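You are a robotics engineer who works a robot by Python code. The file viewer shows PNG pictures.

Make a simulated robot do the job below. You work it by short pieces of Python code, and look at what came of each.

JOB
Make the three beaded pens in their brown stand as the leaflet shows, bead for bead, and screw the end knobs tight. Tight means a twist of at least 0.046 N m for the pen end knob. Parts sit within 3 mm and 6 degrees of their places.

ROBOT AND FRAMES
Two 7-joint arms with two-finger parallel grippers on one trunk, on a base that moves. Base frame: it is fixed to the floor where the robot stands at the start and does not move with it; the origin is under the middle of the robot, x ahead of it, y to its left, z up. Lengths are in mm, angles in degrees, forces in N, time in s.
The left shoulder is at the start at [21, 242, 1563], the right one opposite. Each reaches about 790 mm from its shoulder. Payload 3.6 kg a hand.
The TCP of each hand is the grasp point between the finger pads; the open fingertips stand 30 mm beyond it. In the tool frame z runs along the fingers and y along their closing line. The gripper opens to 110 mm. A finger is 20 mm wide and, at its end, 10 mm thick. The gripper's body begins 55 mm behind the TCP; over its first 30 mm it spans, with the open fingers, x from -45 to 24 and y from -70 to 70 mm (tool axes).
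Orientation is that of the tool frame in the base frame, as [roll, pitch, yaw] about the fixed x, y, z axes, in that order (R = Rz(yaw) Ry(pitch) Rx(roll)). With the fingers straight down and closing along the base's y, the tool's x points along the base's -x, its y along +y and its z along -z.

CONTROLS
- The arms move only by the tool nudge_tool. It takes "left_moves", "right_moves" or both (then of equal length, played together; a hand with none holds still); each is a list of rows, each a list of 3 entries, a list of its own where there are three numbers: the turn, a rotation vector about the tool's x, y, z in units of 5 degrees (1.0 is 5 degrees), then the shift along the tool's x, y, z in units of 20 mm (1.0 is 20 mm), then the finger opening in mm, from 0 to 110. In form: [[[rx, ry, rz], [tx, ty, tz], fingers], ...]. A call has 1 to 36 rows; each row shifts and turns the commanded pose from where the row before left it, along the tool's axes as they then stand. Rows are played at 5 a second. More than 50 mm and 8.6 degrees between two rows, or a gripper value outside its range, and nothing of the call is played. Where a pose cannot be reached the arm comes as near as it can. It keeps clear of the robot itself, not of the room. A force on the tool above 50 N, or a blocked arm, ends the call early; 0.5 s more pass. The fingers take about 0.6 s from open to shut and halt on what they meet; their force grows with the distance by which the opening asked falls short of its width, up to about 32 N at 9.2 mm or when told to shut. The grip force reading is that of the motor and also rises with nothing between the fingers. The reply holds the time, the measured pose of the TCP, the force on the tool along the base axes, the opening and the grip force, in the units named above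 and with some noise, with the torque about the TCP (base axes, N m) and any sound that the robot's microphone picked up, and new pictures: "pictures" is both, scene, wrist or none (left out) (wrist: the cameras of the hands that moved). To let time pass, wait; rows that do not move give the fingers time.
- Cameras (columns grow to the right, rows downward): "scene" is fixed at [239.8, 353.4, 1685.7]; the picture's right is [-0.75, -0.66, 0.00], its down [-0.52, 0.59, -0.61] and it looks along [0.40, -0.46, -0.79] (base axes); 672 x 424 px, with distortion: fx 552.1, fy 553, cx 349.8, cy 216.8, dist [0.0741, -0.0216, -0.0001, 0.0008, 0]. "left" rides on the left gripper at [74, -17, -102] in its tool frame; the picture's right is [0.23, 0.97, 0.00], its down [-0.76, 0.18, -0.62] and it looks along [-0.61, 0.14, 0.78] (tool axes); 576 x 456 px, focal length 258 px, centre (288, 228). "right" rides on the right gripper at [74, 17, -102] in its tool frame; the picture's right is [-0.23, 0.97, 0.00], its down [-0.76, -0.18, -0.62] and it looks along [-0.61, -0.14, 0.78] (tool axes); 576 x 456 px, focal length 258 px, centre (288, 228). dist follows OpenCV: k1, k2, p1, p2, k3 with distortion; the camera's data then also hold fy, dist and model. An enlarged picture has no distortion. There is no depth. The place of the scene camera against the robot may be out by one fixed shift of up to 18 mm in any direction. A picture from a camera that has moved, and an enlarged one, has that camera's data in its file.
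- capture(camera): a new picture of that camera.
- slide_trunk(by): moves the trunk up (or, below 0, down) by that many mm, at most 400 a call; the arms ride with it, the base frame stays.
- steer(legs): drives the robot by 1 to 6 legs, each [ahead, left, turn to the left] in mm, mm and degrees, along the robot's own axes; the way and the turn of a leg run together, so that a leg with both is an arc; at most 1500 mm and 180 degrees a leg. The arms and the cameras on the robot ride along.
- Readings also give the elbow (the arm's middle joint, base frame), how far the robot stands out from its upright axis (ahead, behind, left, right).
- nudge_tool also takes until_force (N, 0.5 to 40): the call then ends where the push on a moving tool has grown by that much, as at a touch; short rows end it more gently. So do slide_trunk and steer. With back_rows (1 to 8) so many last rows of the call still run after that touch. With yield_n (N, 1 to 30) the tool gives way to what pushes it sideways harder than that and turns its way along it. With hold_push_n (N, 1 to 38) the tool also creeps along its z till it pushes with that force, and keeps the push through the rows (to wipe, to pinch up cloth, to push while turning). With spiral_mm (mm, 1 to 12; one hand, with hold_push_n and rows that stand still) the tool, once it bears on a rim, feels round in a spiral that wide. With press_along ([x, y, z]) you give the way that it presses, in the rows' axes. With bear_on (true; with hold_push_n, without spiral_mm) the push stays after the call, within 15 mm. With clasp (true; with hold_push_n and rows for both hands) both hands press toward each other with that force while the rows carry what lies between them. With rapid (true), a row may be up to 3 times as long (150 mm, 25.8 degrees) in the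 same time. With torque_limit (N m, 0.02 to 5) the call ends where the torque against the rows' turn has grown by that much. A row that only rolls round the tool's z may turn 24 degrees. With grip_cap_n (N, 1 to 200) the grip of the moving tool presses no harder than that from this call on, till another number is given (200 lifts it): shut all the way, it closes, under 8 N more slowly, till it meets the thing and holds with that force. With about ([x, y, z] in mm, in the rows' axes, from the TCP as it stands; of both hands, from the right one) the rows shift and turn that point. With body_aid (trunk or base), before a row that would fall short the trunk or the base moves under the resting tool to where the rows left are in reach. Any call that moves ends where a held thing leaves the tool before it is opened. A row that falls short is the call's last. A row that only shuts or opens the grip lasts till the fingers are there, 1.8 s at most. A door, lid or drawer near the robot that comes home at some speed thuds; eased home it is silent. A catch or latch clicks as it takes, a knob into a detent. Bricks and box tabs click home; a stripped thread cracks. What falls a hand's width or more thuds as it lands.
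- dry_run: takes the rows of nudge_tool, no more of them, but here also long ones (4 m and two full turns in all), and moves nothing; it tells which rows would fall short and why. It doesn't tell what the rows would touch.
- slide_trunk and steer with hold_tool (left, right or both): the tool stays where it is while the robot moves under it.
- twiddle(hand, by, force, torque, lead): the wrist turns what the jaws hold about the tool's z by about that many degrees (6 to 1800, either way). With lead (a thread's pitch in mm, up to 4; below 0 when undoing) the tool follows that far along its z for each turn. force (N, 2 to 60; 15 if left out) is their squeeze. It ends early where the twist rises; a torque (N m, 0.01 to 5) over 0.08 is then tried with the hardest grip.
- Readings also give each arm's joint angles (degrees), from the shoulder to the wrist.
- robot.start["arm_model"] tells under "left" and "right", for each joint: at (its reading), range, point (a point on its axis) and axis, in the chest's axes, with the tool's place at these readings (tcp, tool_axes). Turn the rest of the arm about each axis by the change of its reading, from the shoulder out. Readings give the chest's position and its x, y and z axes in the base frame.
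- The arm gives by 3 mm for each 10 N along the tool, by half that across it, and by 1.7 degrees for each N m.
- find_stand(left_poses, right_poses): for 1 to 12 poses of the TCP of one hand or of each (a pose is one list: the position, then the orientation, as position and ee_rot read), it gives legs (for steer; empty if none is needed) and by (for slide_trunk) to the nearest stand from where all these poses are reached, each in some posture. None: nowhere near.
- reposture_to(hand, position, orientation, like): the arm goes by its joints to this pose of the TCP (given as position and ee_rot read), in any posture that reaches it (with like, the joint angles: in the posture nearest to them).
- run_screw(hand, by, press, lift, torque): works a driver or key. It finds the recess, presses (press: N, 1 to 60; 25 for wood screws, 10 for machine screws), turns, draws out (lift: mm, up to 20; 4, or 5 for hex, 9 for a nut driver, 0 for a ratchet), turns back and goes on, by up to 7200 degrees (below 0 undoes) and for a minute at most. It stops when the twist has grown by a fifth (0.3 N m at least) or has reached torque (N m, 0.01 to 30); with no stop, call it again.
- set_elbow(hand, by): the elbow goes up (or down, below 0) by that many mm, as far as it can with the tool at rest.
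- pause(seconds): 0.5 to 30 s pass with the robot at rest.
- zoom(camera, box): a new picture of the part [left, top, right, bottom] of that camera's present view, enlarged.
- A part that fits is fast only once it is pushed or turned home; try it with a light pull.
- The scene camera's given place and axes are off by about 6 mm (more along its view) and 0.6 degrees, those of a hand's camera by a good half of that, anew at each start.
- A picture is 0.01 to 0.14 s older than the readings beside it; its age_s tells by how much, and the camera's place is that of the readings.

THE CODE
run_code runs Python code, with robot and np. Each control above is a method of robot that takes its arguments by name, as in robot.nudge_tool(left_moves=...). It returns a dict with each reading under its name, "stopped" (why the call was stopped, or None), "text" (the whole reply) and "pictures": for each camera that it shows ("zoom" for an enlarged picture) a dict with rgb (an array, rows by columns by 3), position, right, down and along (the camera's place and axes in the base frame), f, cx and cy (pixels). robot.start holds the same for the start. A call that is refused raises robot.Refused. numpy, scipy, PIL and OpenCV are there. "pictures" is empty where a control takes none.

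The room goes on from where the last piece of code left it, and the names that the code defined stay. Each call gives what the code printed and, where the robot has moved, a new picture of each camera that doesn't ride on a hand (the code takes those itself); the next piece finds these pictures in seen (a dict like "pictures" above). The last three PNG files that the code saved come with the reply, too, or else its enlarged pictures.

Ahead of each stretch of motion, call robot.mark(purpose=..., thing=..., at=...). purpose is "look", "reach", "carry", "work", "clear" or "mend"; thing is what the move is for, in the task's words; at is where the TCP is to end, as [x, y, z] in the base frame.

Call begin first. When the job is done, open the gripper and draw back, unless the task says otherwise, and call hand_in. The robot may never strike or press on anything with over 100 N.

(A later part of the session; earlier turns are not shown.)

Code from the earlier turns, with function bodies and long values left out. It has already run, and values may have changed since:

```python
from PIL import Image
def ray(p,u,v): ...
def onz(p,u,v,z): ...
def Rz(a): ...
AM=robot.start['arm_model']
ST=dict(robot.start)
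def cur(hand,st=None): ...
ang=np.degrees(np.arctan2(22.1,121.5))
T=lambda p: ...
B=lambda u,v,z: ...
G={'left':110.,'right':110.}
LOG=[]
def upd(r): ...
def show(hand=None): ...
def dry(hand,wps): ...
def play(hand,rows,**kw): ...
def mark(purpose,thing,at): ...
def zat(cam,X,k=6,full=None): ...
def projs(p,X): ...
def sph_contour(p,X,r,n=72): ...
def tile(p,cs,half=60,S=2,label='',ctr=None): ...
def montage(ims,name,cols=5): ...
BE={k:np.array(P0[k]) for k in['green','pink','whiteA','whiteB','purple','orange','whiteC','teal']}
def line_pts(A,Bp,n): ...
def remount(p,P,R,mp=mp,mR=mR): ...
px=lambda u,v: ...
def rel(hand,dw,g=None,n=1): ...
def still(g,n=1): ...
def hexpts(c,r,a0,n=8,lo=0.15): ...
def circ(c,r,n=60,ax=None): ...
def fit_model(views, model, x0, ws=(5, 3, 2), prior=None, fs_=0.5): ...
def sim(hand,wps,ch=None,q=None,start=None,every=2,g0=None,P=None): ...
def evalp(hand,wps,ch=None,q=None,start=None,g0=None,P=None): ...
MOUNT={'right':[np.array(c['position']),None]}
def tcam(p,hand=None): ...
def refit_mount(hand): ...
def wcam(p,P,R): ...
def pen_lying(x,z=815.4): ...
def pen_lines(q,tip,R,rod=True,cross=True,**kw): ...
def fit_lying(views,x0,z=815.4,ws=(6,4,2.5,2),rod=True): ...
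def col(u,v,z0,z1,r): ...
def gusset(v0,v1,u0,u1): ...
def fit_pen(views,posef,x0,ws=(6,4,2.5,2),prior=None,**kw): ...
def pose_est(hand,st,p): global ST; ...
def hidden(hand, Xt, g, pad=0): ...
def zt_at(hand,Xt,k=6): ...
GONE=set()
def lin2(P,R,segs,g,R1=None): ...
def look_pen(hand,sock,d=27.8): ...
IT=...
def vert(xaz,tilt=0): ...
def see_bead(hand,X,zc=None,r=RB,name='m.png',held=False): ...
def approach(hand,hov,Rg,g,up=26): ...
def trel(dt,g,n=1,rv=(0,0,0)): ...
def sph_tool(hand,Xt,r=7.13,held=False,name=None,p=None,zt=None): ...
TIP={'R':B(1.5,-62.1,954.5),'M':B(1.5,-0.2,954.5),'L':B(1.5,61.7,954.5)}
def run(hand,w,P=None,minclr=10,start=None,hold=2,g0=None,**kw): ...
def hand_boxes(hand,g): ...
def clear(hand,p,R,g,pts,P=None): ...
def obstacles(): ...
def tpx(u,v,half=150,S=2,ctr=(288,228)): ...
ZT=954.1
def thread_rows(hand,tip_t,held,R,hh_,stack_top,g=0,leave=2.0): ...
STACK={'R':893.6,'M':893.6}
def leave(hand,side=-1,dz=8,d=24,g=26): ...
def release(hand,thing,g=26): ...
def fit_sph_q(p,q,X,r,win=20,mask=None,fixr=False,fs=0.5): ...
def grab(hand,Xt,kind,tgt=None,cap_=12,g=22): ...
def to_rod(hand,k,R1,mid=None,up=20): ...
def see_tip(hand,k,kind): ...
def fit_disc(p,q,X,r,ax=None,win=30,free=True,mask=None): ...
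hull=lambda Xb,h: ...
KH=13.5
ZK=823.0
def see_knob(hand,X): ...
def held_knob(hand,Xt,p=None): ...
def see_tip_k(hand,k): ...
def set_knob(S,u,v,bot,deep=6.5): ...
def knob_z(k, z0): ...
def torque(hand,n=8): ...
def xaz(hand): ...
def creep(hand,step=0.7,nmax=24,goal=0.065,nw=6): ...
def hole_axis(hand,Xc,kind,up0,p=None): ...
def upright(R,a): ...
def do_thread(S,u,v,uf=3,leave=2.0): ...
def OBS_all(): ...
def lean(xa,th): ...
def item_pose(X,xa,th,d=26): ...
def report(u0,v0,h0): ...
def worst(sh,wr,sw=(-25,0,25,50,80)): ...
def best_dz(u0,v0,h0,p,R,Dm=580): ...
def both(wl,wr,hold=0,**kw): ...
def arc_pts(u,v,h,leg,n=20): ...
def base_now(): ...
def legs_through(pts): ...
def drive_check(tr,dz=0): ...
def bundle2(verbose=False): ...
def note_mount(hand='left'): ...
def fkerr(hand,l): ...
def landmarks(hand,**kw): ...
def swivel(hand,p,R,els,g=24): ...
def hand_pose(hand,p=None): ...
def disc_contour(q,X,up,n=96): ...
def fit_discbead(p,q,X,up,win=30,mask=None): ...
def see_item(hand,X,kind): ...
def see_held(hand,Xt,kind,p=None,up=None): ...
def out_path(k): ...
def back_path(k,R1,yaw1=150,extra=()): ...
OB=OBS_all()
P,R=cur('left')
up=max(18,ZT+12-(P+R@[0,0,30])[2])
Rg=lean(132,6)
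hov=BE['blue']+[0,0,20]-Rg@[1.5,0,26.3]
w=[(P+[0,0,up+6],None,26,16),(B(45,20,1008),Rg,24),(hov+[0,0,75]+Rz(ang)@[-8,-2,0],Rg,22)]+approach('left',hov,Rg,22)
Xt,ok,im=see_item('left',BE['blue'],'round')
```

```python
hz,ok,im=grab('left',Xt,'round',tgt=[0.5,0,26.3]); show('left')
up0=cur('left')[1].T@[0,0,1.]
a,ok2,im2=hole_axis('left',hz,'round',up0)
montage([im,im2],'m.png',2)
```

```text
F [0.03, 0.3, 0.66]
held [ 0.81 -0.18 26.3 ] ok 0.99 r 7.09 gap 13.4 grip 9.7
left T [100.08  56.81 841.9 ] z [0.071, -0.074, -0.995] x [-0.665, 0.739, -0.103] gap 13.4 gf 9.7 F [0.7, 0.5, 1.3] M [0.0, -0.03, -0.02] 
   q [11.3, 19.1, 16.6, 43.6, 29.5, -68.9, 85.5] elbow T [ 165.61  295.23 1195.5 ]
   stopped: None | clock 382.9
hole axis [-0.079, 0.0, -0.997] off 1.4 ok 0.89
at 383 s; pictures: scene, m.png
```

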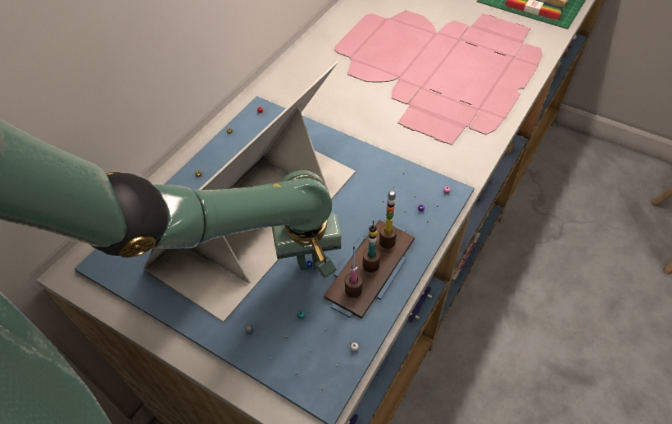

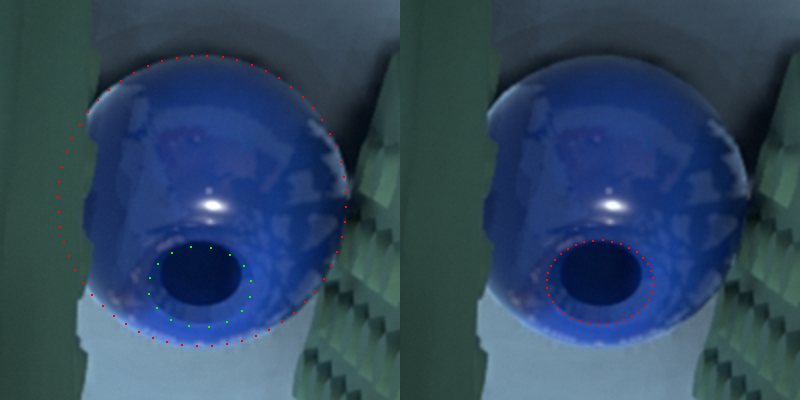

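```python
HELD=hz.copy(); R1=cur('left')[1]
w,hv=to_rod('left','M',R1,mid=[(B(88,46,925),None,0)])
sim('left',w,every=2,P=OB,g0=13.4)
mark('carry','blue bead onto the teal pen',hv)
r=run('left',w,minclr=12,g0=13.4); show('left'); GONE.add('blue')
S=see_tip('left','M','round'); montage(S['ims'],'m.png',2)
```

```text
0 [100.  57. 842.] q [ 12.  19.  16.  42.  29. -68.  85.] err 0.0 elb [ 164.  294. 1198.] wr [  87.   71. 1031.] clr (27, 28)
2 [ 99.  56. 859.] q [  9.  19.  18.  50.  31. -75.  88.] err 0.0 elb [ 172.  305. 1193.] wr [  85.   70. 1048.] clr (26, 26)
4 [ 84.  45. 924.] q [  7.  16.  23.  68.  35. -94.  94.] err 0.0 elb [ 175.  318. 1187.] wr [  71.   59. 1113.] clr (42, 41)
6 [ 45.  25. 985.] q [  14.   14.   25.   74.   37. -109.  100.] err 0.0 elb [ 142.  305. 1193.] wr [  31.   39. 1174.] clr (37, 83)
8 [  11.    7. 1002.] q [  20.   14.   22.   69.   35. -110.  102.] err 0.0 elb [ 116.  285. 1206.] wr [  -2.   21. 1191.] clr (17, 111)
10 [   1.    1. 1000.] q [  23.   15.   21.   65.   34. -108.  102.] err 0.0 elb [ 109.  277. 1212.] wr [ -13.   15. 1189.] clr (15, 118)
(10, 'every row is in reach') {'n': 10, 'clr': [15, 26], 'margin': 37, 'err': np.float64(0.0), 'dq': 10, 'elb_z': 1187, 'elb_u': 178, 'q': array([  23.,   15.,   21.,   65.,   34., -108.,  102.])}
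left T [   3.05    1.68 1001.3 ] z [0.071, -0.074, -0.995] x [-0.664, 0.74, -0.103] gap 13.4 gf 9.8 F [-0.9, 0.2, -0.6] M [0.03, 0.01, -0.05] 
   q [22.3, 15.0, 20.7, 66.0, 34.9, -109.0, 102.6] elbow T [ 109.48  277.79 1209.4 ]
   stopped: None | clock 385.8
held [ 0.83 -0.14 26.3 ] ok 0.92 r 7.0 gap 13.4 grip 9.8
tip expected in tool [ 4.13 -1.65 47.58] z [1001.3, 1002.5, 1002.7]
at 386 s; pictures: scene, m.png
```

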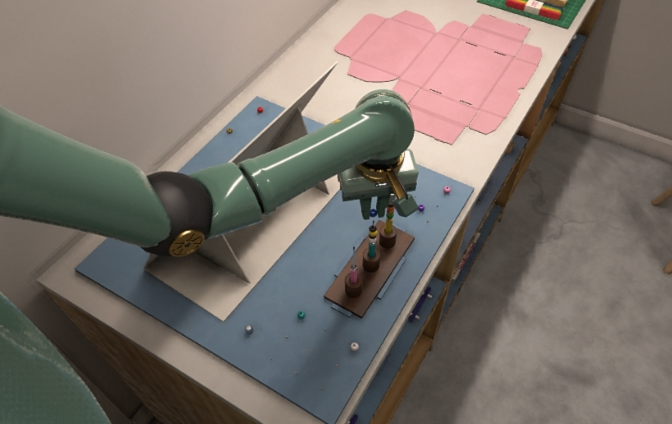

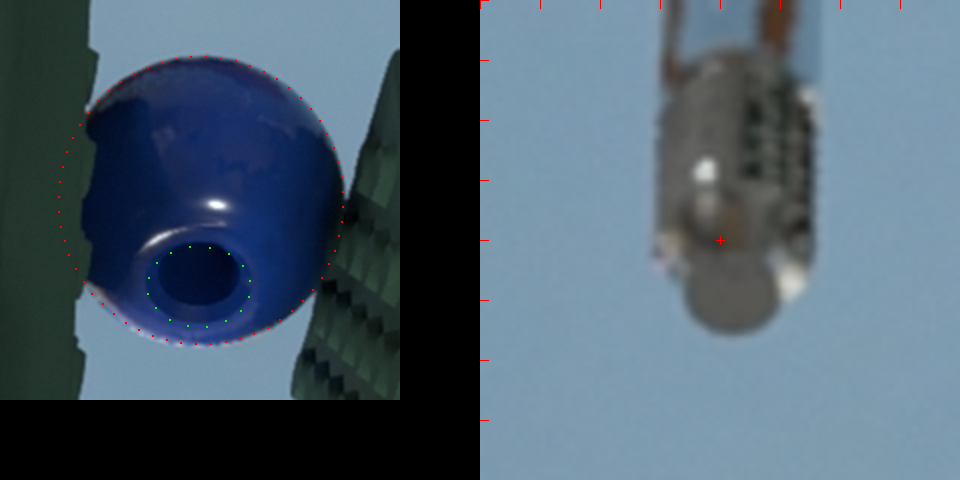

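```python
mark('carry','blue bead onto the teal pen',np.array([*cur('left')[0][:2],STACK['M']+8.7+26.2]))
ok,im=do_thread(S,252.5,293); print(ok); im.save('m.png')
```

```text
tip [  3.09  -0.81 954.1 ]
lateral [ 0.12 -1.   -0.02] gap 14.8 total 32.1
STOP stopped in row 7 (left hand): the force on the tool changed by as much as was asked; the commanded pose now lies on the row's line, as far along as the tool got
went 13.1 F [0.2, -0.7, 0.6] gap 13.4
False
at 388 s; pictures: scene, m.png
```

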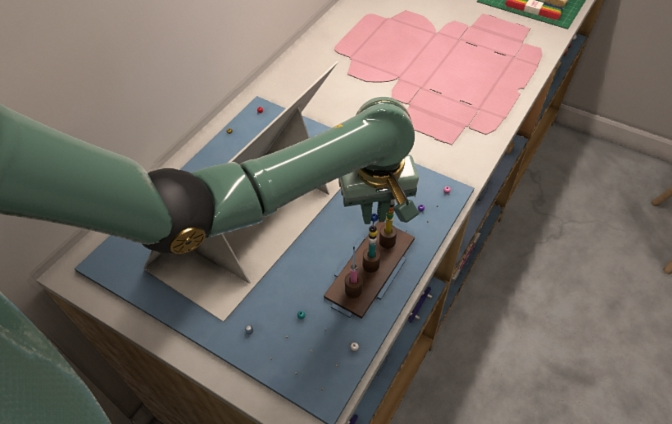

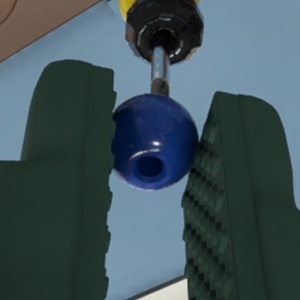

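```python
show('left'); print(LOG[-1].get('left_mean force'))
P,R,al=hand_pose('left'); print([T(a) for a in al],T(S['P']))
p=zt_at('left',HELD+[0,0,8],k=6); q=tcam(p)
hz2,ok,im=see_held('left',HELD,'round',p=p)
dn=R.T@[0,0,-1.]
cs=[projs(q,[hz2+t*dn for t in np.arange(0,26,1.)])]
im2=tile(p,cs,200,2,ctr=(288,228))
a,ok2,im3=hole_axis('left',hz2,'round',-dn,p=p)
ps=zat('scene',TIP['M'],6); 
montage([im2,Image.fromarray(ps['rgb'])],'m.png',2)
```

```text
left T [  1.3   -0.13 988.3 ] z [0.066, -0.074, -0.995] x [-0.666, 0.74, -0.099] gap 13.4 gf 9.3 F [0.2, -0.7, 0.6] M [0.0, 0.02, -0.01] 
   q [22.7, 15.6, 19.6, 62.6, 33.9, -104.9, 101.4] elbow T [ 110.23  275.22 1212.4 ]
   stopped: stopped in row 7 (left hand): the force on the tool changed by as much as was asked; the commanded pose now lies on the row's line, as far along as the tool got | clock 387.6
None
[array([  1.3 ,  -0.13, 988.3 ]), array([  0.23,  -0.31, 989.72]), array([  1.76,  -0.02, 988.54])] [   2.71    1.21 1001.86]
held [ 0.81 -0.15 26.3 ] ok 0.92 r 7.01 gap 13.4 grip 9.3
hole axis [-0.085, -0.115, -0.99] off 6.6 ok 0.64
at 388 s; pictures: m.png
```

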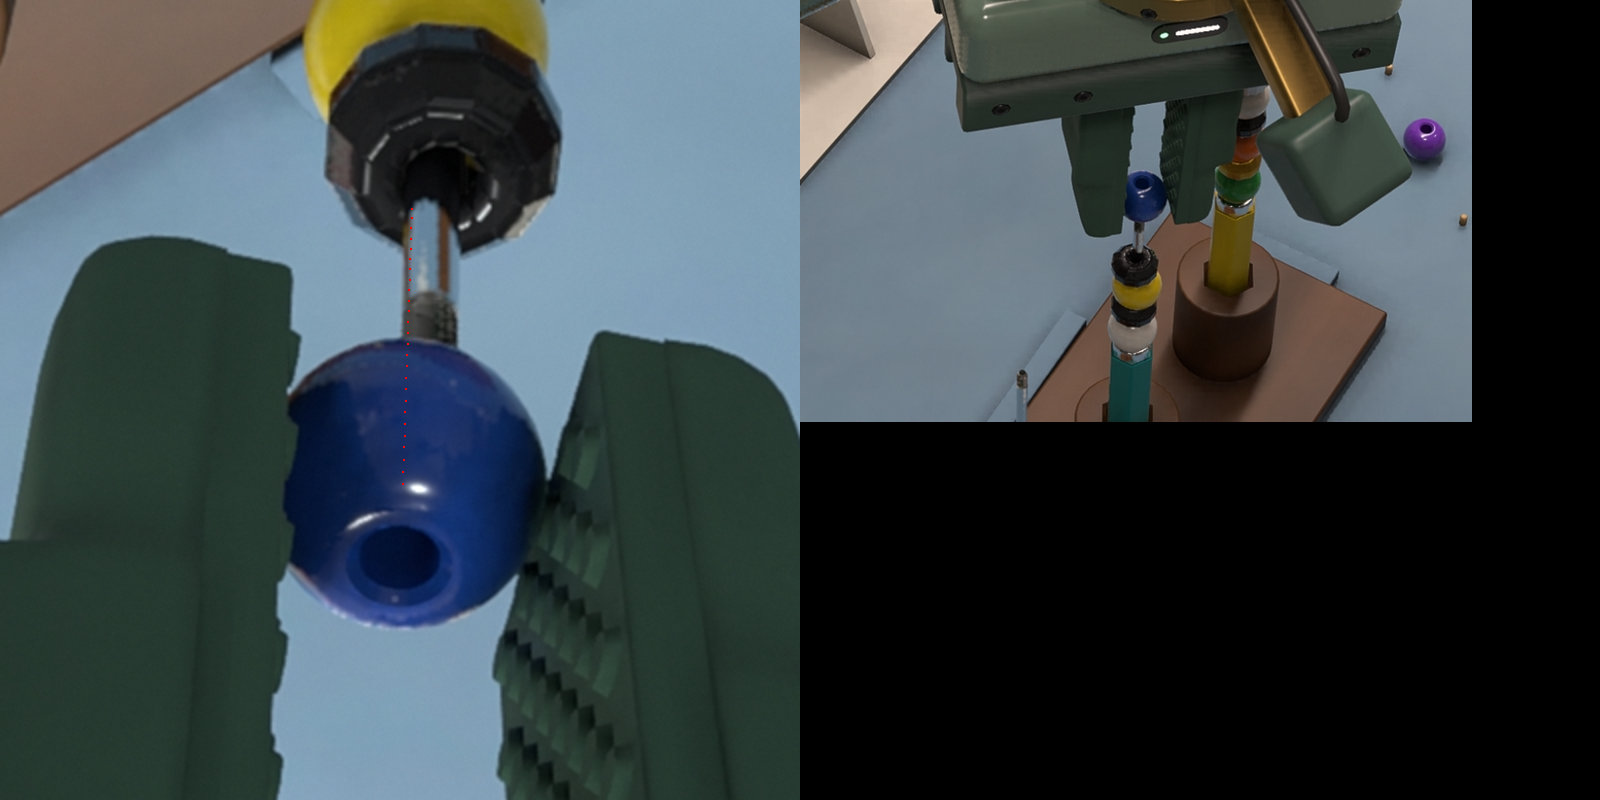

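```python
mark('mend','blue bead onto the teal pen',cur('left')[0])
r=play('left',trel([0,1.15,-0.5],0,1)+still(0,2)); show('left')
P,R,al=hand_pose('left'); print([T(a) for a in al])
p=zt_at('left',HELD+[0,0,8],k=6); q=tcam(p); dn=R.T@[0,0,-1.]
cs=[projs(q,[hz2+t*dn for t in np.arange(0,26,1.)])]
tile(p,cs,200,2,ctr=(288,228)).save('m.png')
# thread start height from the earlier picture
q0=wcam(S['p'],S['P'],S['R']); uv=tpx(252.5,293,40,6,S['ctr']); X0=onz(q0,*uv,ZT)
for dz in (3,4,5,6): print(dz,(projs(q0,[X0-[0,0,dz]])[0]-S['ctr']+40)*6)
```

```text
left T [  2.19   0.31 990.1 ] z [0.07, -0.08, -0.994] x [-0.665, 0.739, -0.106] gap 13.4 gf 9.3 F [0.0, -0.5, 0.0] M [0.03, 0.01, -0.05] 
   q [22.3, 15.3, 19.7, 63.5, 33.6, -105.3, 101.7] elbow T [ 112.19  275.37 1211.  ]
   stopped: None | clock 388.8
[array([  2.19,   0.31, 990.1 ]), array([  0.74,   0.9 , 990.53]), array([  1.44,  -0.27, 989.01])]
3 [253.18 199.66]
4 [254.22 169.88]
5 [255.25 140.35]
6 [256.28 111.07]
at 389 s; pictures: scene, m.png
```

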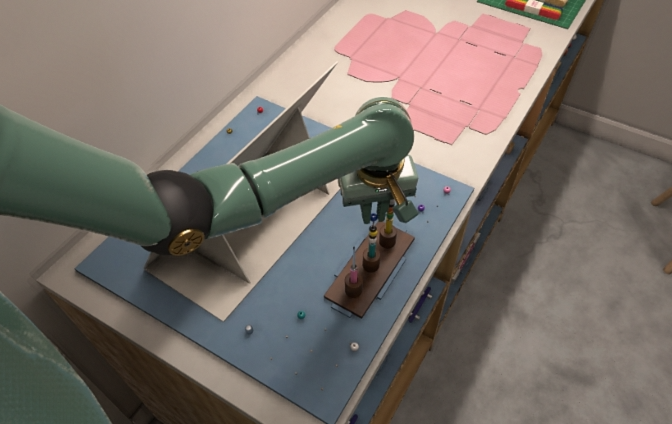

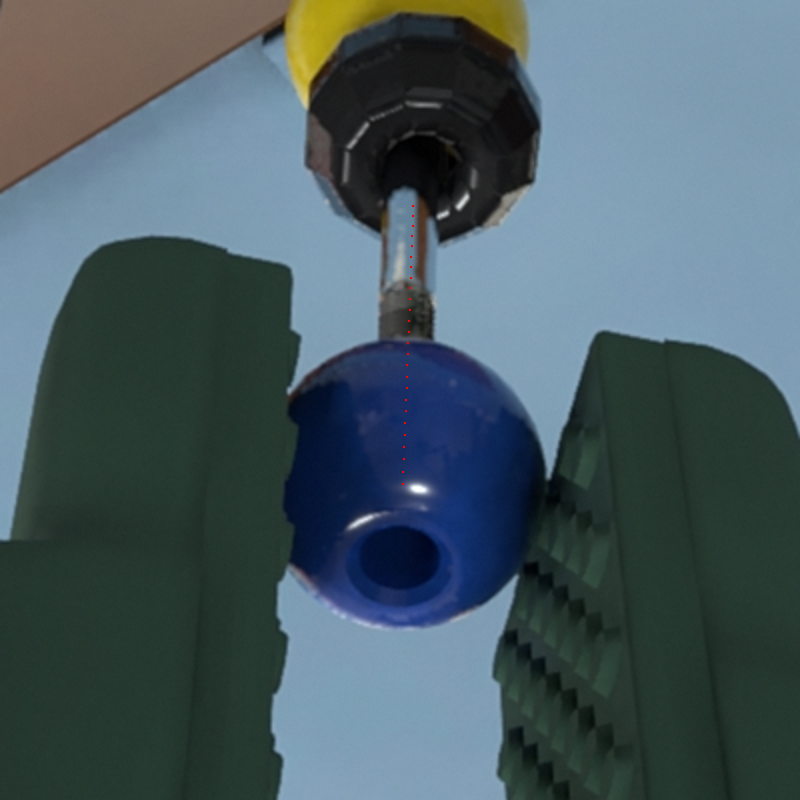

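```python
mark('carry','blue bead onto the teal pen',np.array([*cur('left')[0][:2],969.7]))
z0=P[2]
r=play('left',trel(6*dn,0,3)+trel(14*dn,0,3),until_force=3); show('left')
print('went',z0-hand_pose('left')[0][2])
p=zt_at('left',HELD-[0,0,2],k=4); tile(p,[],150,1,ctr=(288,228)).save('m.png')
```

```text
STOP stopped in row 3 (left hand): the force on the tool changed by as much as was asked; the commanded pose now lies on the row's line, as far along as the tool got
left T [  2.31   1.51 989.  ] z [0.07, -0.08, -0.994] x [-0.665, 0.739, -0.106] gap 13.4 gf 9.7 F [0.8, -0.1, 1.8] M [-0.02, 0.0, 0.01] 
   q [22.3, 15.4, 19.7, 63.2, 33.6, -104.9, 101.4] elbow T [ 114.19  277.44 1212.4 ]
   stopped: stopped in row 3 (left hand): the force on the tool changed by as much as was asked; the commanded pose now lies on the row's line, as far along as the tool got | clock 389.9
went 0.9230927005561398
at 390 s; pictures: scene, m.png
```

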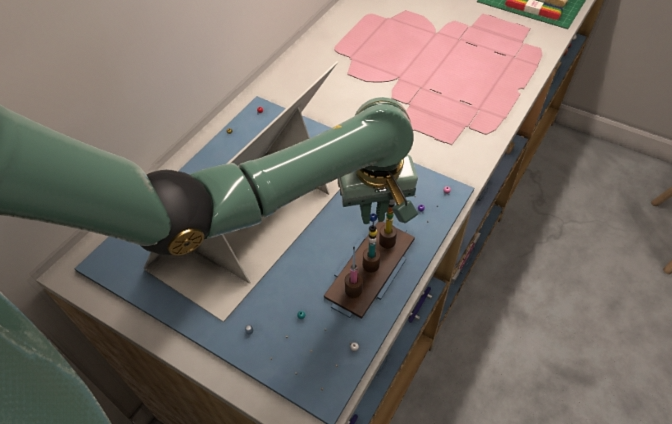

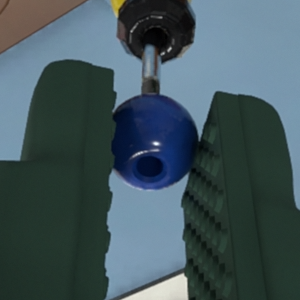

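```python
p=zt_at('left',HELD+[0,0,8],k=6); q=tcam(p); dn=cur('left')[1].T@[0,0,-1.]
hz3,ok,im=see_held('left',HELD,'round',p=p)
ax=np.linalg.svd(dn[None])[2][[1,2,0]].T
c1=projs(q,circ(hz3+dn*(6.7+5.9),1.5,24,ax)); c2=projs(q,circ(hz3+dn*(6.7+19.3),2.0,24,ax)); 
a=tile(p,[c1,c2],80,5,ctr=(295,160))
# earlier picture with the same model
q0=tcam(S['p']); uv=tpx(252.5,293,40,6,S['ctr']); Xt0=S['R'].T@(X0-S['P'])
b=tile(S['p'],[projs(q0,circ(Xt0+dn*5.9,1.5,24,ax)),projs(q0,circ(Xt0,0.9,24,ax)),projs(q0,circ(Xt0+dn*19.3,2.0,24,ax))],80,5,ctr=S['ctr']-[0,30])
montage([a,b],'m.png',2)
print(torque('left',1), ST['left_force'])
```

```text
held [ 0.81 -0.14 26.3 ] ok 0.92 r 7.0 gap 13.4 grip 9.7
code84:6: RuntimeWarning: invalid value encountered in scalar divide
  return round(float(np.mean(v)),3),round(float(np.std(v)/np.sqrt(n-1)),3)
(0.012, nan) [-0.2, 0.2, 1.2]
at 391 s; pictures: scene, m.png
```

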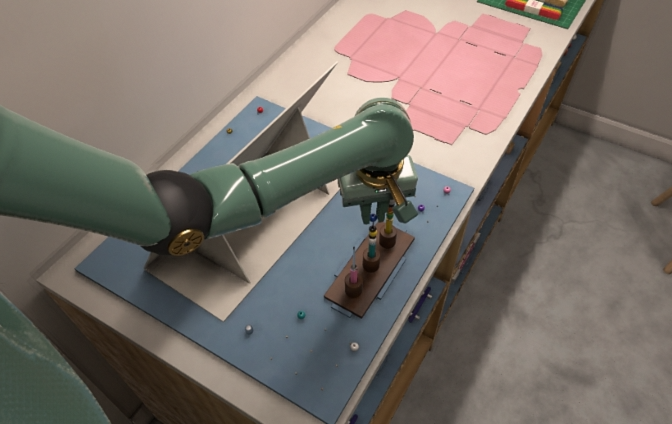

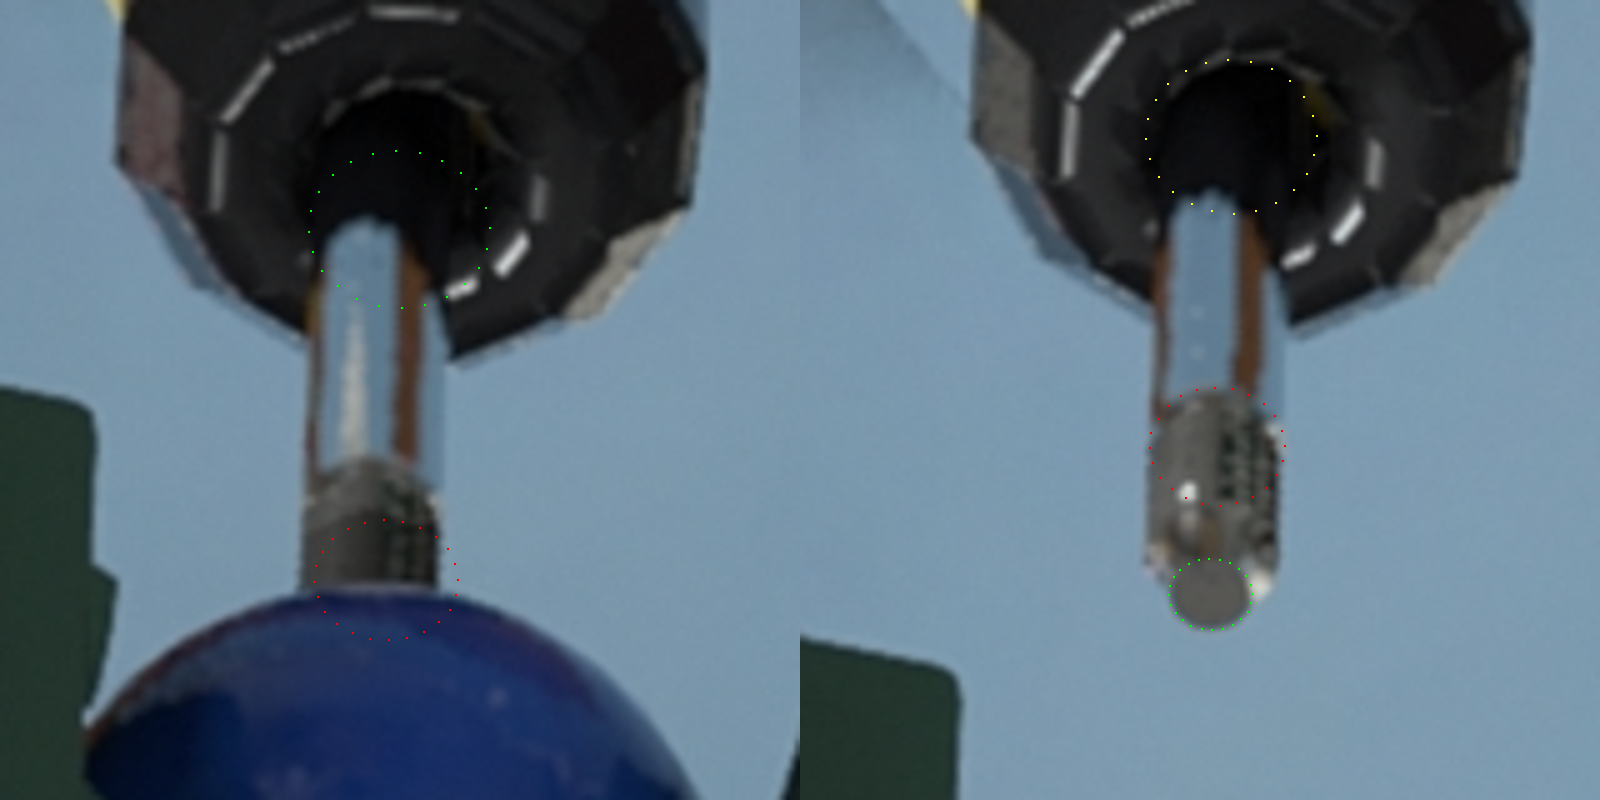

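```python
xh=np.array([1.,0,0]); xh-=(xh@dn)*dn; xh/=np.linalg.norm(xh)
mark('mend','blue bead onto the teal pen',np.array([*cur('left')[0][:2],971]))
z0=hand_pose('left')[0][2]
r=play('left',trel(-1.0*dn+0.5*xh,0,1)+trel(0.9*xh+[0,-0.25,0],0,1)+still(0,1)+trel(6*dn,0,4)+trel(12.3*dn,0,3),until_force=3); show('left')
print('went',z0-hand_pose('left')[0][2])
p=zt_at('left',HELD-[0,0,2],k=4); tile(p,[],150,1,ctr=(288,228)).save('m.png')
```

```text
left T [  0.46   1.95 970.7 ] z [0.068, -0.075, -0.995] x [-0.666, 0.739, -0.101] gap 13.4 gf 9.8 F [-0.1, 0.3, 0.0] M [0.03, 0.0, -0.01] 
   q [22.9, 15.9, 18.3, 58.8, 32.2, -99.9, 100.0] elbow T [ 111.13  271.19 1214.1 ]
   stopped: None | clock 393.2
went 17.9036765438658
at 393 s; pictures: scene, m.png
```

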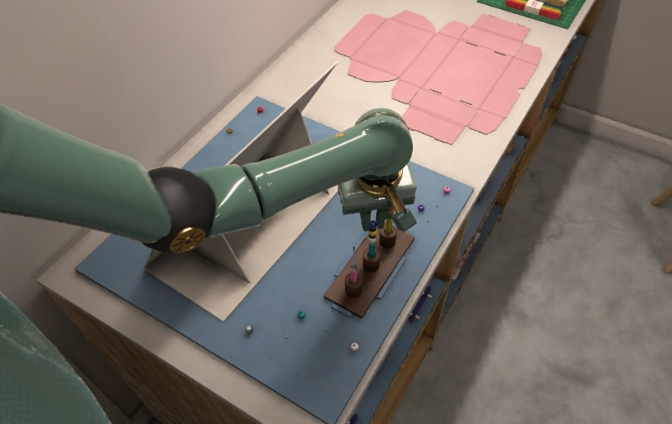

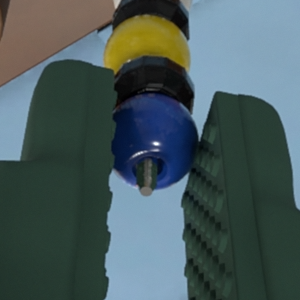

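```python
release('left','blue bead'); STACK['M']+=13.0; OB=OBS_all()
print(AM['left']['range'])
P,R=cur('left'); up=max(18,ZT+14-(P+R@[0,0,30])[2]); print(up)
for xa in (125,140,155,170):
    Rg=vert(xa); hov=np.array([*IT['knob2'][:2],ZK])+[0,0,44]
    w=[(P+[0,0,up+4],None,26,16),(TIP['M']+Rz(ang)@[25,70,56],Rg,24),(hov+[0,0,85]+Rz(ang)@[-18,-35,0],Rg,22)]+approach('left',hov,Rg,22)
    print(xa,dry('left',w),evalp('left',w+[(hov-[0,0,26],Rg,22)],P=OB))
print(T(IT['knob2']))
```

```text
[[-66.0, 170.0], [-23.0, 147.0], [-147.0, 147.0], [2.0, 144.0], [-164.0, 164.0], [-164.0, 164.0], [-172.0, 172.0]]
27.04108451351533
125 (14, 'every row is in reach') {'n': 15, 'clr': [5, 28], 'margin': 25, 'err': np.float64(0.0), 'dq': 10, 'elb_z': 1167, 'elb_u': 238, 'q': array([-16.,   6.,  19.,  80.,  34., -78.,  85.])}
140 (14, 'every row is in reach') {'n': 15, 'clr': [5, 30], 'margin': 23, 'err': np.float64(0.0), 'dq': 10, 'elb_z': 1166, 'elb_u': 231, 'q': array([-16.,   4.,  21.,  80.,  33., -78.,  99.])}
155 (16, 'every row is in reach') {'n': 16, 'clr': [5, 31], 'margin': 20, 'err': np.float64(0.0), 'dq': 9, 'elb_z': 1166, 'elb_u': 225, 'q': array([-15.,   4.,  22.,  80.,  32., -78., 113.])}
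170 (18, 'every row is in reach') {'n': 18, 'clr': [5, 31], 'margin': 19, 'err': np.float64(0.0), 'dq': 9, 'elb_z': 1166, 'elb_u': 222, 'q': array([-15.,   3.,  23.,  80.,  32., -79., 127.])}
[118.41 218.03 815.7 ]
at 394 s; pictures: scene
```

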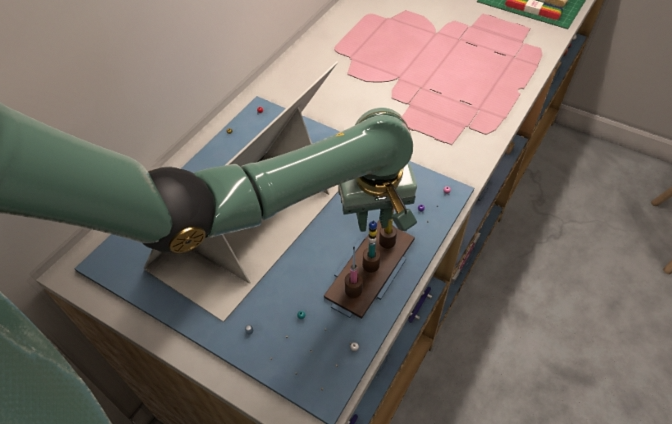

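```python
Rg=vert(132); hov=np.array([*IT['knob2'][:2],ZK])+[0,0,42]
w=[(P+[0,0,up+6],None,26,16),(TIP['M']+Rz(ang)@[30,65,58],Rg,24),(hov+[0,0,85]+Rz(ang)@[-18,-35,0],Rg,22)]+approach('left',hov,Rg,22)
sim('left',w,every=1,P=OB)
mark('reach','pen end knob',hov-[0,0,24])
r=run('left',w,minclr=4); show('left')
Xt,ok,im=see_knob('left',IT['knob2']); im.save('m.png')
```

```text
0 [  0.   2. 971.] q [  23.   16.   18.   59.   32. -100.  100.] err 0.0 elb [ 112.  272. 1214.] wr [ -13.   17. 1160.] clr (5, 98)
1 [  0.   2. 975.] q [  23.   16.   19.   60.   32. -101.  100.] err 0.0 elb [ 112.  273. 1213.] wr [ -13.   17. 1164.] clr (5, 102)
2 [  0.   2. 987.] q [  22.   15.   20.   63.   33. -104.  101.] err 0.0 elb [ 111.  276. 1212.] wr [ -13.   17. 1176.] clr (11, 114)
3 [   5.   11. 1000.] q [  20.   14.   23.   69.   35. -110.  102.] err 0.0 elb [ 113.  287. 1205.] wr [  -6.   24. 1190.] clr (16, 112)
4 [  20.   39. 1006.] q [  15.   10.   27.   79.   39. -118.  103.] err 0.0 elb [ 122.  315. 1191.] wr [  14.   46. 1196.] clr (27, 102)
5 [  40.   76. 1002.] q [   9.    6.   30.   88.   42. -122.  103.] err 0.0 elb [ 135.  350. 1177.] wr [  38.   78. 1192.] clr (22, 89)
6 [ 60. 113. 987.] q [   2.    4.   31.   94.   43. -120.  103.] err 0.0 elb [ 156.  386. 1169.] wr [  60.  113. 1177.] clr (53, 81)
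7 [ 80. 148. 968.] q [  -6.    2.   30.   99.   43. -115.  101.] err 0.0 elb [ 180.  420. 1167.] wr [  80.  148. 1158.] clr (53, 72)
8 [ 98. 180. 945.] q [ -12.    1.   29.  100.   41. -108.   99.] err 0.0 elb [ 205.  447. 1169.] wr [  98.  180. 1135.] clr (37, 57)
9 [111. 203. 916.] q [-17.   1.  26.  97.  39. -99.  96.] err 0.0 elb [ 222.  462. 1173.] wr [ 111.  203. 1106.] clr (39, 41)
10 [117. 215. 893.] q [-18.   2.  25.  94.  37. -92.  95.] err 0.0 elb [ 230.  465. 1175.] wr [ 117.  215. 1083.] clr (45, 33)
11 [118. 218. 882.] q [-19.   2.  23.  91.  36. -89.  94.] err 0.0 elb [ 233.  463. 1176.] wr [ 118.  218. 1072.] clr (49, 30)
12 [118. 218. 874.] q [-18.   3.  23.  89.  36. -87.  94.] err 0.0 elb [ 233.  459. 1176.] wr [ 118.  218. 1064.] clr (53, 29)
13 [118. 218. 867.] q [-18.   4.  22.  87.  35. -85.  94.] err 0.0 elb [ 234.  456. 1175.] wr [ 118.  218. 1057.] clr (56, 29)
14 [118. 218. 865.] q [-18.   4.  22.  87.  35. -84.  94.] err 0.0 elb [ 234.  454. 1176.] wr [ 118.  218. 1055.] clr (58, 29)
(14, 'every row is in reach') {'n': 14, 'clr': [5, 29], 'margin': 24, 'err': np.float64(0.0), 'dq': 10, 'elb_z': 1167, 'elb_u': 234, 'q': array([-18.,   4.,  22.,  87.,  35., -84.,  94.])}
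left T [118.21 219.08 864.3 ] z [-0.002, 0.003, -1.0] x [-0.668, 0.744, 0.003] gap 22.6 gf 0.1 F [0.1, -0.4, 0.0] M [0.01, 0.01, 0.03] 
   q [-16.5, 1.0, 25.3, 86.8, 33.4, -85.5, 90.3] elbow T [ 222.4   462.16 1170.7 ]
   stopped: None | clock 397.1
knob top [118.43 219.1  823.  ] tool [ 0.26  0.68 42.09] r 4.012 ok 1.0 z [864.3, 866.4, 865.1]
at 397 s; pictures: scene, m.png
```

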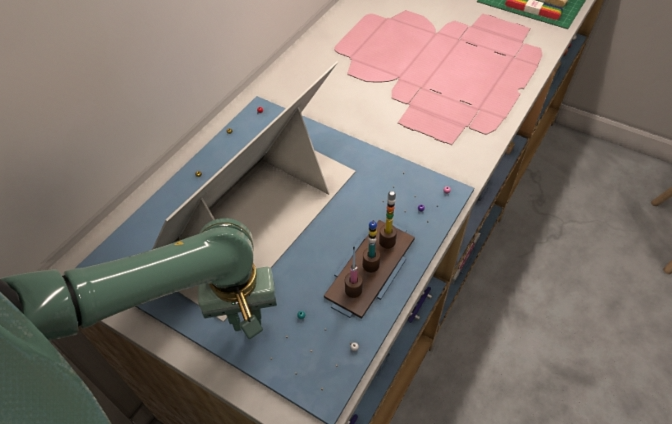

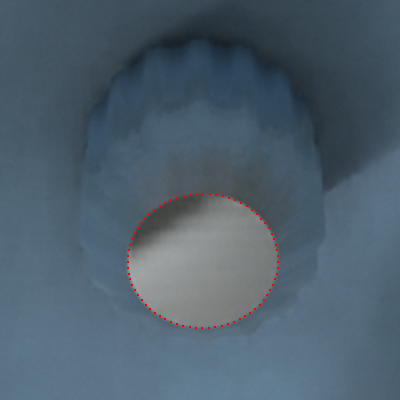

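```python
C=MOUNT['left'][0]; Xk=C+(Xt-C)*(0.5+0.5*4.0/4.012); print(Xk)
r=play('left',trel(Xk-[0,0,18],22,2)+still(22,1)+still(0,3),grip_cap_n=12); show('left')
HK,ok,im=held_knob('left',[0,0,18.]); im.save('m.png')
```

```text
[ 0.38  0.65 41.87]
left T [119.16 218.71 842.1 ] z [0.0, 0.0, -1.0] x [-0.665, 0.747, 0.0] gap 12.7 gf 10.4 F [0.4, 1.0, 0.0] M [0.02, 0.02, 0.02] 
   q [-14.9, 2.0, 24.2, 80.3, 31.4, -79.6, 88.4] elbow T [ 215.85  449.63 1167.6 ]
   stopped: None | clock 399.4
held top [ 0.7  -0.15 18.  ] r 3.972 ok 1.0 gap 12.7 10.4
at 399 s; pictures: scene, m.png
```

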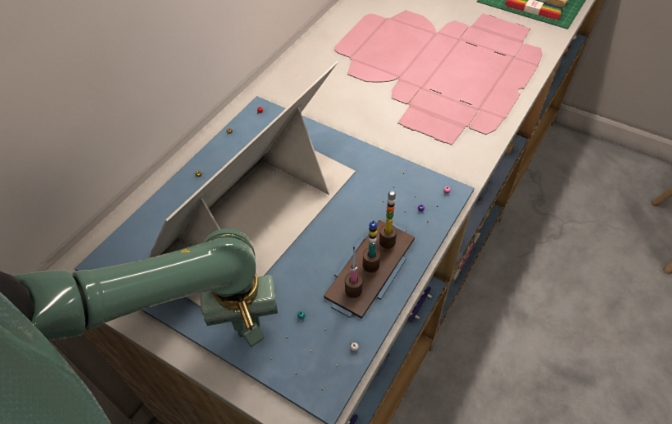

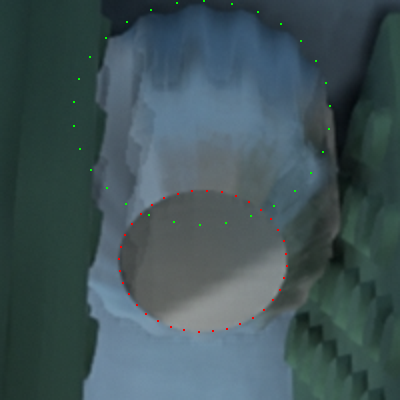

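```python
HK=C+(HK-C)*4.0/3.972; print(HK); HELD=HK+[0,0,KH]; R1=vert(132)
w,hv=to_rod('left','M',R1,mid=[(B(95,185,920),R1,0),(B(55,85,995),R1,0)],up=17)
sim('left',w,every=2,P=OB,g0=12.7)
mark('carry','pen end knob onto the teal pen',hv)
r=run('left',w,minclr=12,g0=12.7,hold=3); show('left'); GONE.add('knob2')
S=see_tip_k('left','M'); 
def bead_depth(hand,S,k,r0=7.11):
    P,R=S['P'],S['R']; Xc=TIP[k].copy(); Xc[2]=STACK[k]-6.5; Xt=R.T@(Xc-P); p=zt_at(hand,Xt); q=tcam(p)
    x,c,ok=fit_sph_q(p,q,Xt,r0,win=20,fs=0.5); o,d=ray(q,x[0],x[1]); L=np.linalg.norm(Xt-o); Xr=o+d*L*r0/x[2]
    print('top bead in tool by size',Xr,'expected',Xt,'ok',round(ok,2)); return Xr,Xt,tile(p,[c[::2]],100,2,ctr=x[:2])
Xr,Xe,im3=bead_depth('left',S,'M')
montage(S['ims']+[im3],'m.png',3)
```

```text
[ 0.15 -0.02 18.87]
0 [119. 219. 842.] q [-15.   2.  24.  80.  32. -79.  88.] err 0.0 elb [ 220.  451. 1172.] wr [ 119.  219. 1032.] clr (67, 33)
2 [116. 215. 860.] q [-16.   2.  24.  85.  33. -84.  91.] err 0.0 elb [ 223.  454. 1173.] wr [ 116.  215. 1050.] clr (62, 31)
4 [ 95. 181. 918.] q [ -12.    2.   26.   94.   39. -100.   97.] err 0.0 elb [ 208.  440. 1170.] wr [  95.  181. 1108.] clr (50, 48)
6 [ 69. 119. 969.] q [  -1.    6.   29.   93.   44. -115.  102.] err 0.0 elb [ 174.  389. 1169.] wr [  69.  119. 1159.] clr (63, 69)
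8 [  35.   54. 1001.] q [  12.   10.   28.   82.   44. -119.  104.] err 0.0 elb [ 137.  325. 1186.] wr [  35.   54. 1191.] clr (24, 87)
10 [   9.   11. 1005.] q [  21.   15.   25.   68.   42. -114.  102.] err 0.0 elb [ 117.  279. 1210.] wr [   9.   11. 1195.] clr (20, 111)
12 [   3.   -1. 1003.] q [  24.   16.   23.   63.   41. -111.  101.] err 0.0 elb [ 112.  266. 1218.] wr [   3.   -1. 1193.] clr (18, 119)
(12, 'every row is in reach') {'n': 12, 'clr': [18, 31], 'margin': 25, 'err': np.float64(0.0), 'dq': 9, 'elb_z': 1168, 'elb_u': 223, 'q': array([  24.,   16.,   23.,   63.,   41., -111.,  101.])}
left T [   2.16   -1.51 1000.5 ] z [0.0, 0.0, -1.0] x [-0.673, 0.74, 0.0] gap 12.7 gf 10.7 F [-0.4, 0.4, 0.2] M [0.01, -0.02, 0.0] 
   q [24.8, 15.1, 25.5, 62.4, 37.9, -110.5, 99.2] elbow T [ 103.01  268.5  1216.7 ]
   stopped: None | clock 402.5
held top [ 0.16 -0.04 18.87] r 4.021 ok 0.9722222222222222 gap 12.7 10.7
tip expected in tool [ 0.56  0.92 46.88] z [1000.5, 1001.6, 1001.4]
top bead in tool by size [ 1.88  0.65 59.92] expected [ 0.56  0.92 59.68] ok 0.97
at 403 s; pictures: scene, m.png
```

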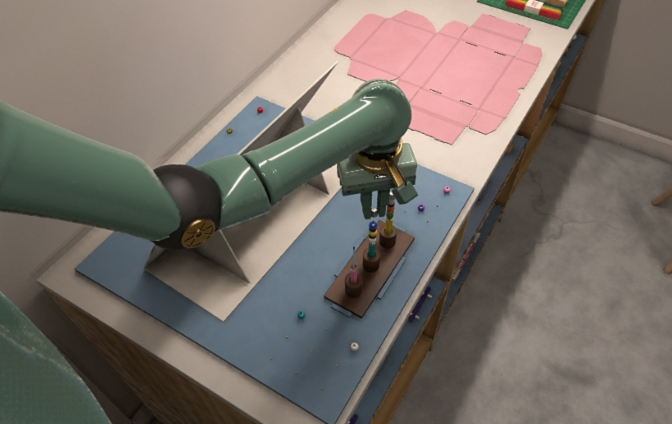

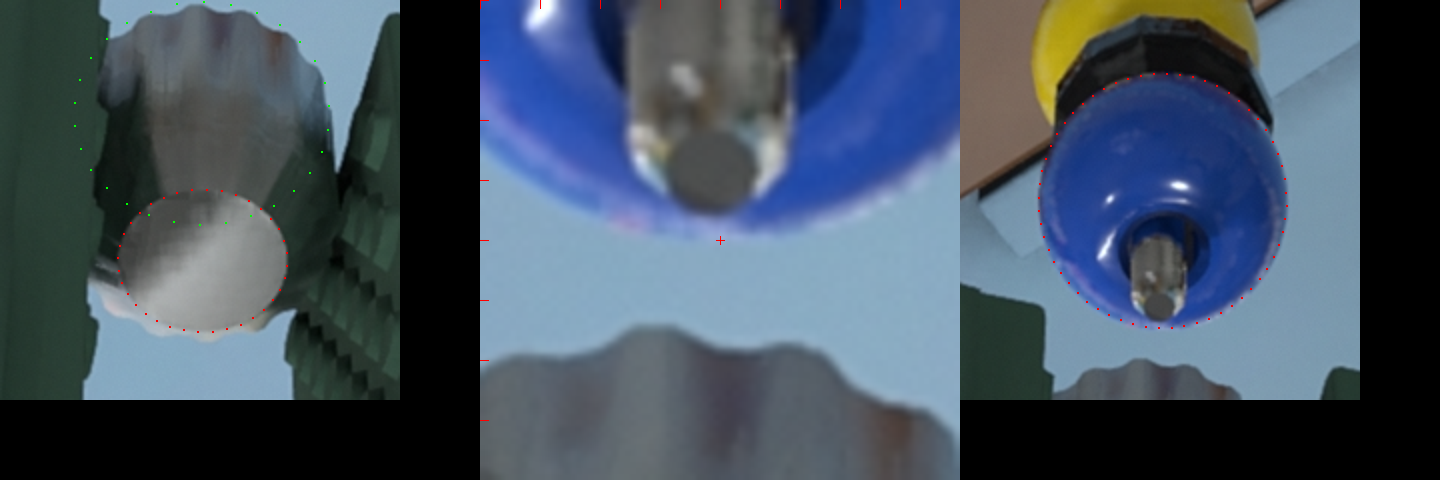

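```python
HK=np.array([0.33,-0.06,18.58])
mark('carry','pen end knob onto the teal pen',TIP['M']+[0,0,KH+18.6-2.2])
r=set_knob(S,232,172,HK+[0,0,KH]); show('left')
p=zt_at('left',HK+[0,0,10],k=5); q=tcam(p)
hz,ok,im=held_knob('left',HK,p=p)
ps=zat('scene',TIP['M'],6)
montage([tile(p,[projs(q,[HK+[0,0,t] for t in np.arange(0,45,2.)])],210,1,ctr=(288,228)),Image.fromarray(ps['rgb'])],'m.png',2)
```

```text
tip [  1.3    0.02 954.1 ] lateral [1.57 0.42 0.  ] gap 14.79525270279051
STOP stopped in row 14 (left hand): the force on the tool changed by as much as was asked; the commanded pose now lies on the row's line, as far along as the tool got
depth on rod 1.4 [984.8, 984.7, 984.8] F [0.0, -1.0, 2.0]
left T [  3.08   1.27 984.8 ] z [-0.001, -0.001, -1.0] x [-0.673, 0.74, 0.0] gap 12.7 gf 10.1 F [0.0, -1.0, 2.0] M [-0.06, 0.03, 0.0] 
   q [24.5, 15.6, 24.3, 59.1, 36.7, -105.6, 97.5] elbow T [ 108.85  269.88 1218.7 ]
   stopped: stopped in row 14 (left hand): the force on the tool changed by as much as was asked; the commanded pose now lies on the row's line, as far along as the tool got | clock 405.8
held top [ 0.29 -0.06 18.58] r 4.017 ok 0.9444444444444444 gap 12.7 10.1
at 406 s; pictures: scene, m.png
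```

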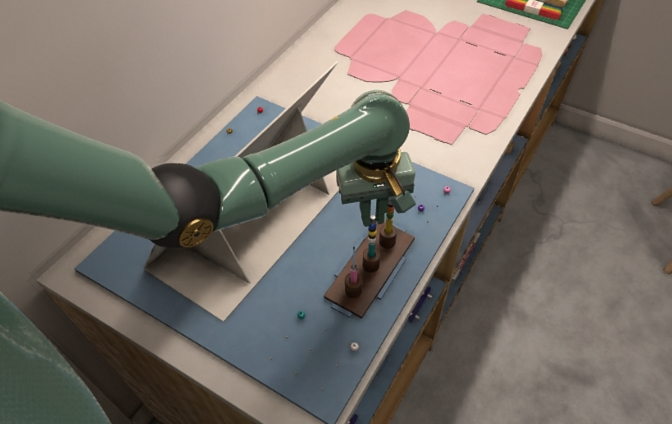

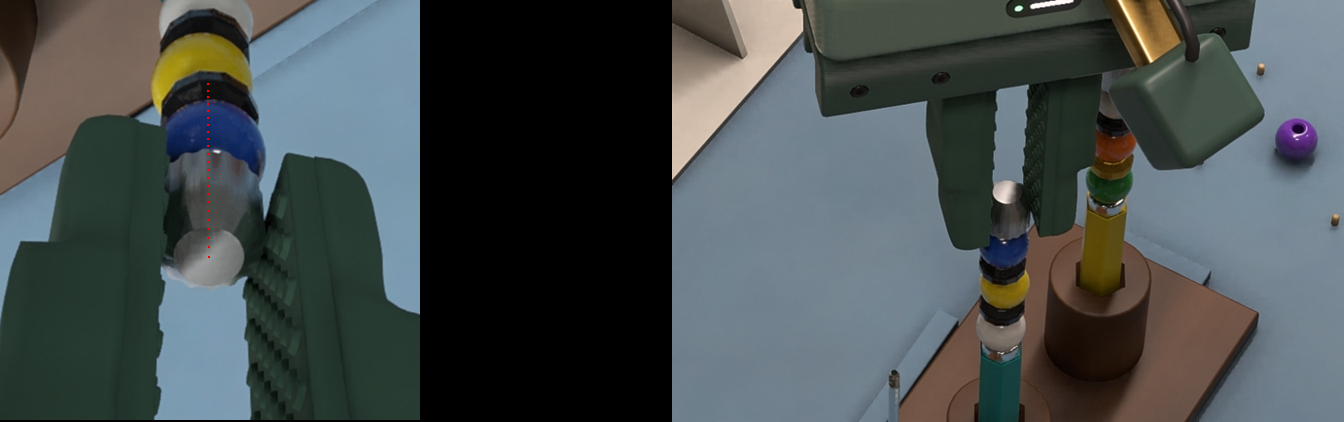

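```python
p=zt_at('left',np.array([0,0,55.]),k=6); q=tcam(p)
ims=[]
tipd=HK[2]+KH
for d in (0,2.2):
    cs=[projs(q,sph_contour(q,np.array([HK[0],HK[1],tipd-d+(ZT-zc)]),7.1)) if False else None for zc in (941.3,)]
for zc in (941.3,920.7):
    Xt=np.array([HK[0],HK[1],tipd-2.2+(ZT-zc)])
    mask=(lambda c:((c-c.mean(0))[:,1]<-5)*1.0*((c-c.mean(0))[:,0]>-40)) if zc>930 else (lambda c:((c-c.mean(0))[:,1]<20)*1.0)
    x,c,ok=fit_sph_q(p,q,Xt,7.11,win=15,mask=mask,fs=0.5); o,d=ray(q,x[0],x[1]); t=(HK[0]-o[0])/d[0]
    print(zc,'on axis x ->',o+t*d,'expected',Xt,'r',x[2],ok); ims.append(tile(p,[c[::2]],120,2,ctr=x[:2]))
montage(ims,'m.png',2)
```

```text
941.3 on axis x -> [ 0.33  0.39 42.54] expected [ 0.33 -0.06 42.68] r 6.814585942293129 1.0
920.7 on axis x -> [ 0.33 -0.89 61.9 ] expected [ 0.33 -0.06 63.28] r 7.095518471489013 0.9863013698630136
at 406 s; pictures: m.png
```

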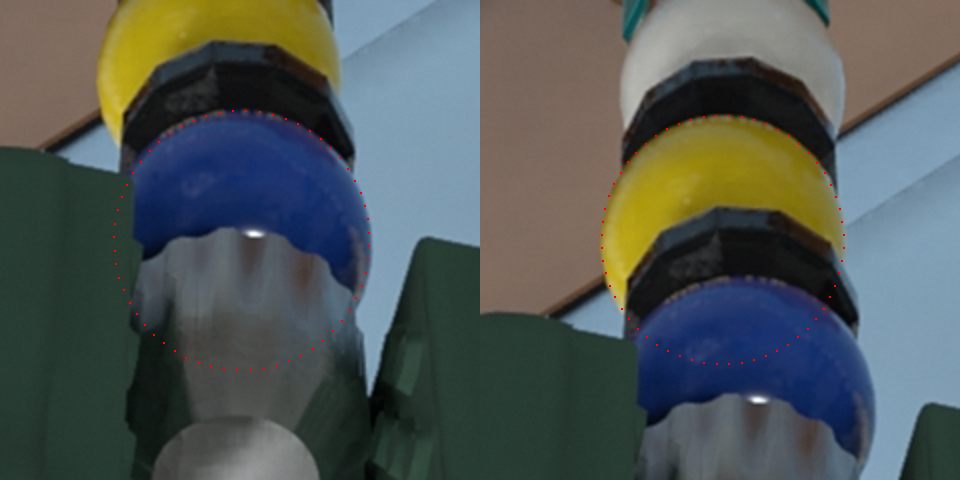

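```python
mark('work','screw the pen end knob tight on the teal pen',cur('left')[0]-[0,0,3.6])
r=upd(robot.twiddle(hand='left',by=1800,force=12,torque=0.07,lead=0.9)); print(r['text'][:900]); G['left']=ST['left_finger_gap']; show('left')
p=zt_at('left',HK+[0,0,10],k=5); ps=zat('scene',TIP['M'],6)
montage([tile(p,[],210,1,ctr=(288,228)),Image.fromarray(ps['rgb'])],'m.png',2)
```

```text
clock: 471.2
left_position: [563.5, -74.3, 982.7]
left_ee_rot: [-179.2, 0.1, -128.1]
left_force: [0.9, 0.2, 0.1]
left_mean force: [-0.22, -0.07, -0.1]
left_wrist_torque: [-0.02, -0.02, 0.03]
left_finger_gap: 21.2
left_grip_force: 0.1
left_joint angles: [26.9, 43.6, -33.5, 59.8, 77.1, -86.3, -152.7]
left_elbow: [715.5, 150.5, 1274.4]
right_position: [75.3, 340.6, 1120.9]
right_ee_rot: [179.8, -0.1, 144.4]
right_force: [0.5, 0.5, -0.7]
right_mean force: [0.11, 0.08, -0.05]
right_wrist_torque: [-0.03, 0.04, 0.01]
right_finger_gap: 25.5
right_grip_force: 0.1
right_joint angles: [22.8, 5.9, -19.2, 99.1, 119.3, 164.4, 33.5]
right_elbow: [163.8, 593.0, 1201.0]
trunk travel left (down, up): [-591.0, 172.0]
robot x, y, heading: [469.8, 551.3, -129.9]
stands out: [520.0, 315.0, 531.0, 323.0]
chest position: [469.9, 547.5, 1477.8]
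chest axes: [[-0.6441, -0.7649, -0.0084], [0.7649, -0.6441, -0.0001]
left T [  0.76   3.62 982.7 ] z [0.011, -0.009, -1.0] x [-0.748, -0.664, -0.002] gap 21.2 gf 0.1 F [0.9, 0.2, 0.1] M [-0.02, -0.02, 0.03] 
   q [26.9, 43.6, -33.5, 59.8, 77.1, -86.3, -152.7] elbow T [ 190.54  197.59 1274.4 ]
   stopped: None | clock 471.2
at 471 s; pictures: scene, m.png
```

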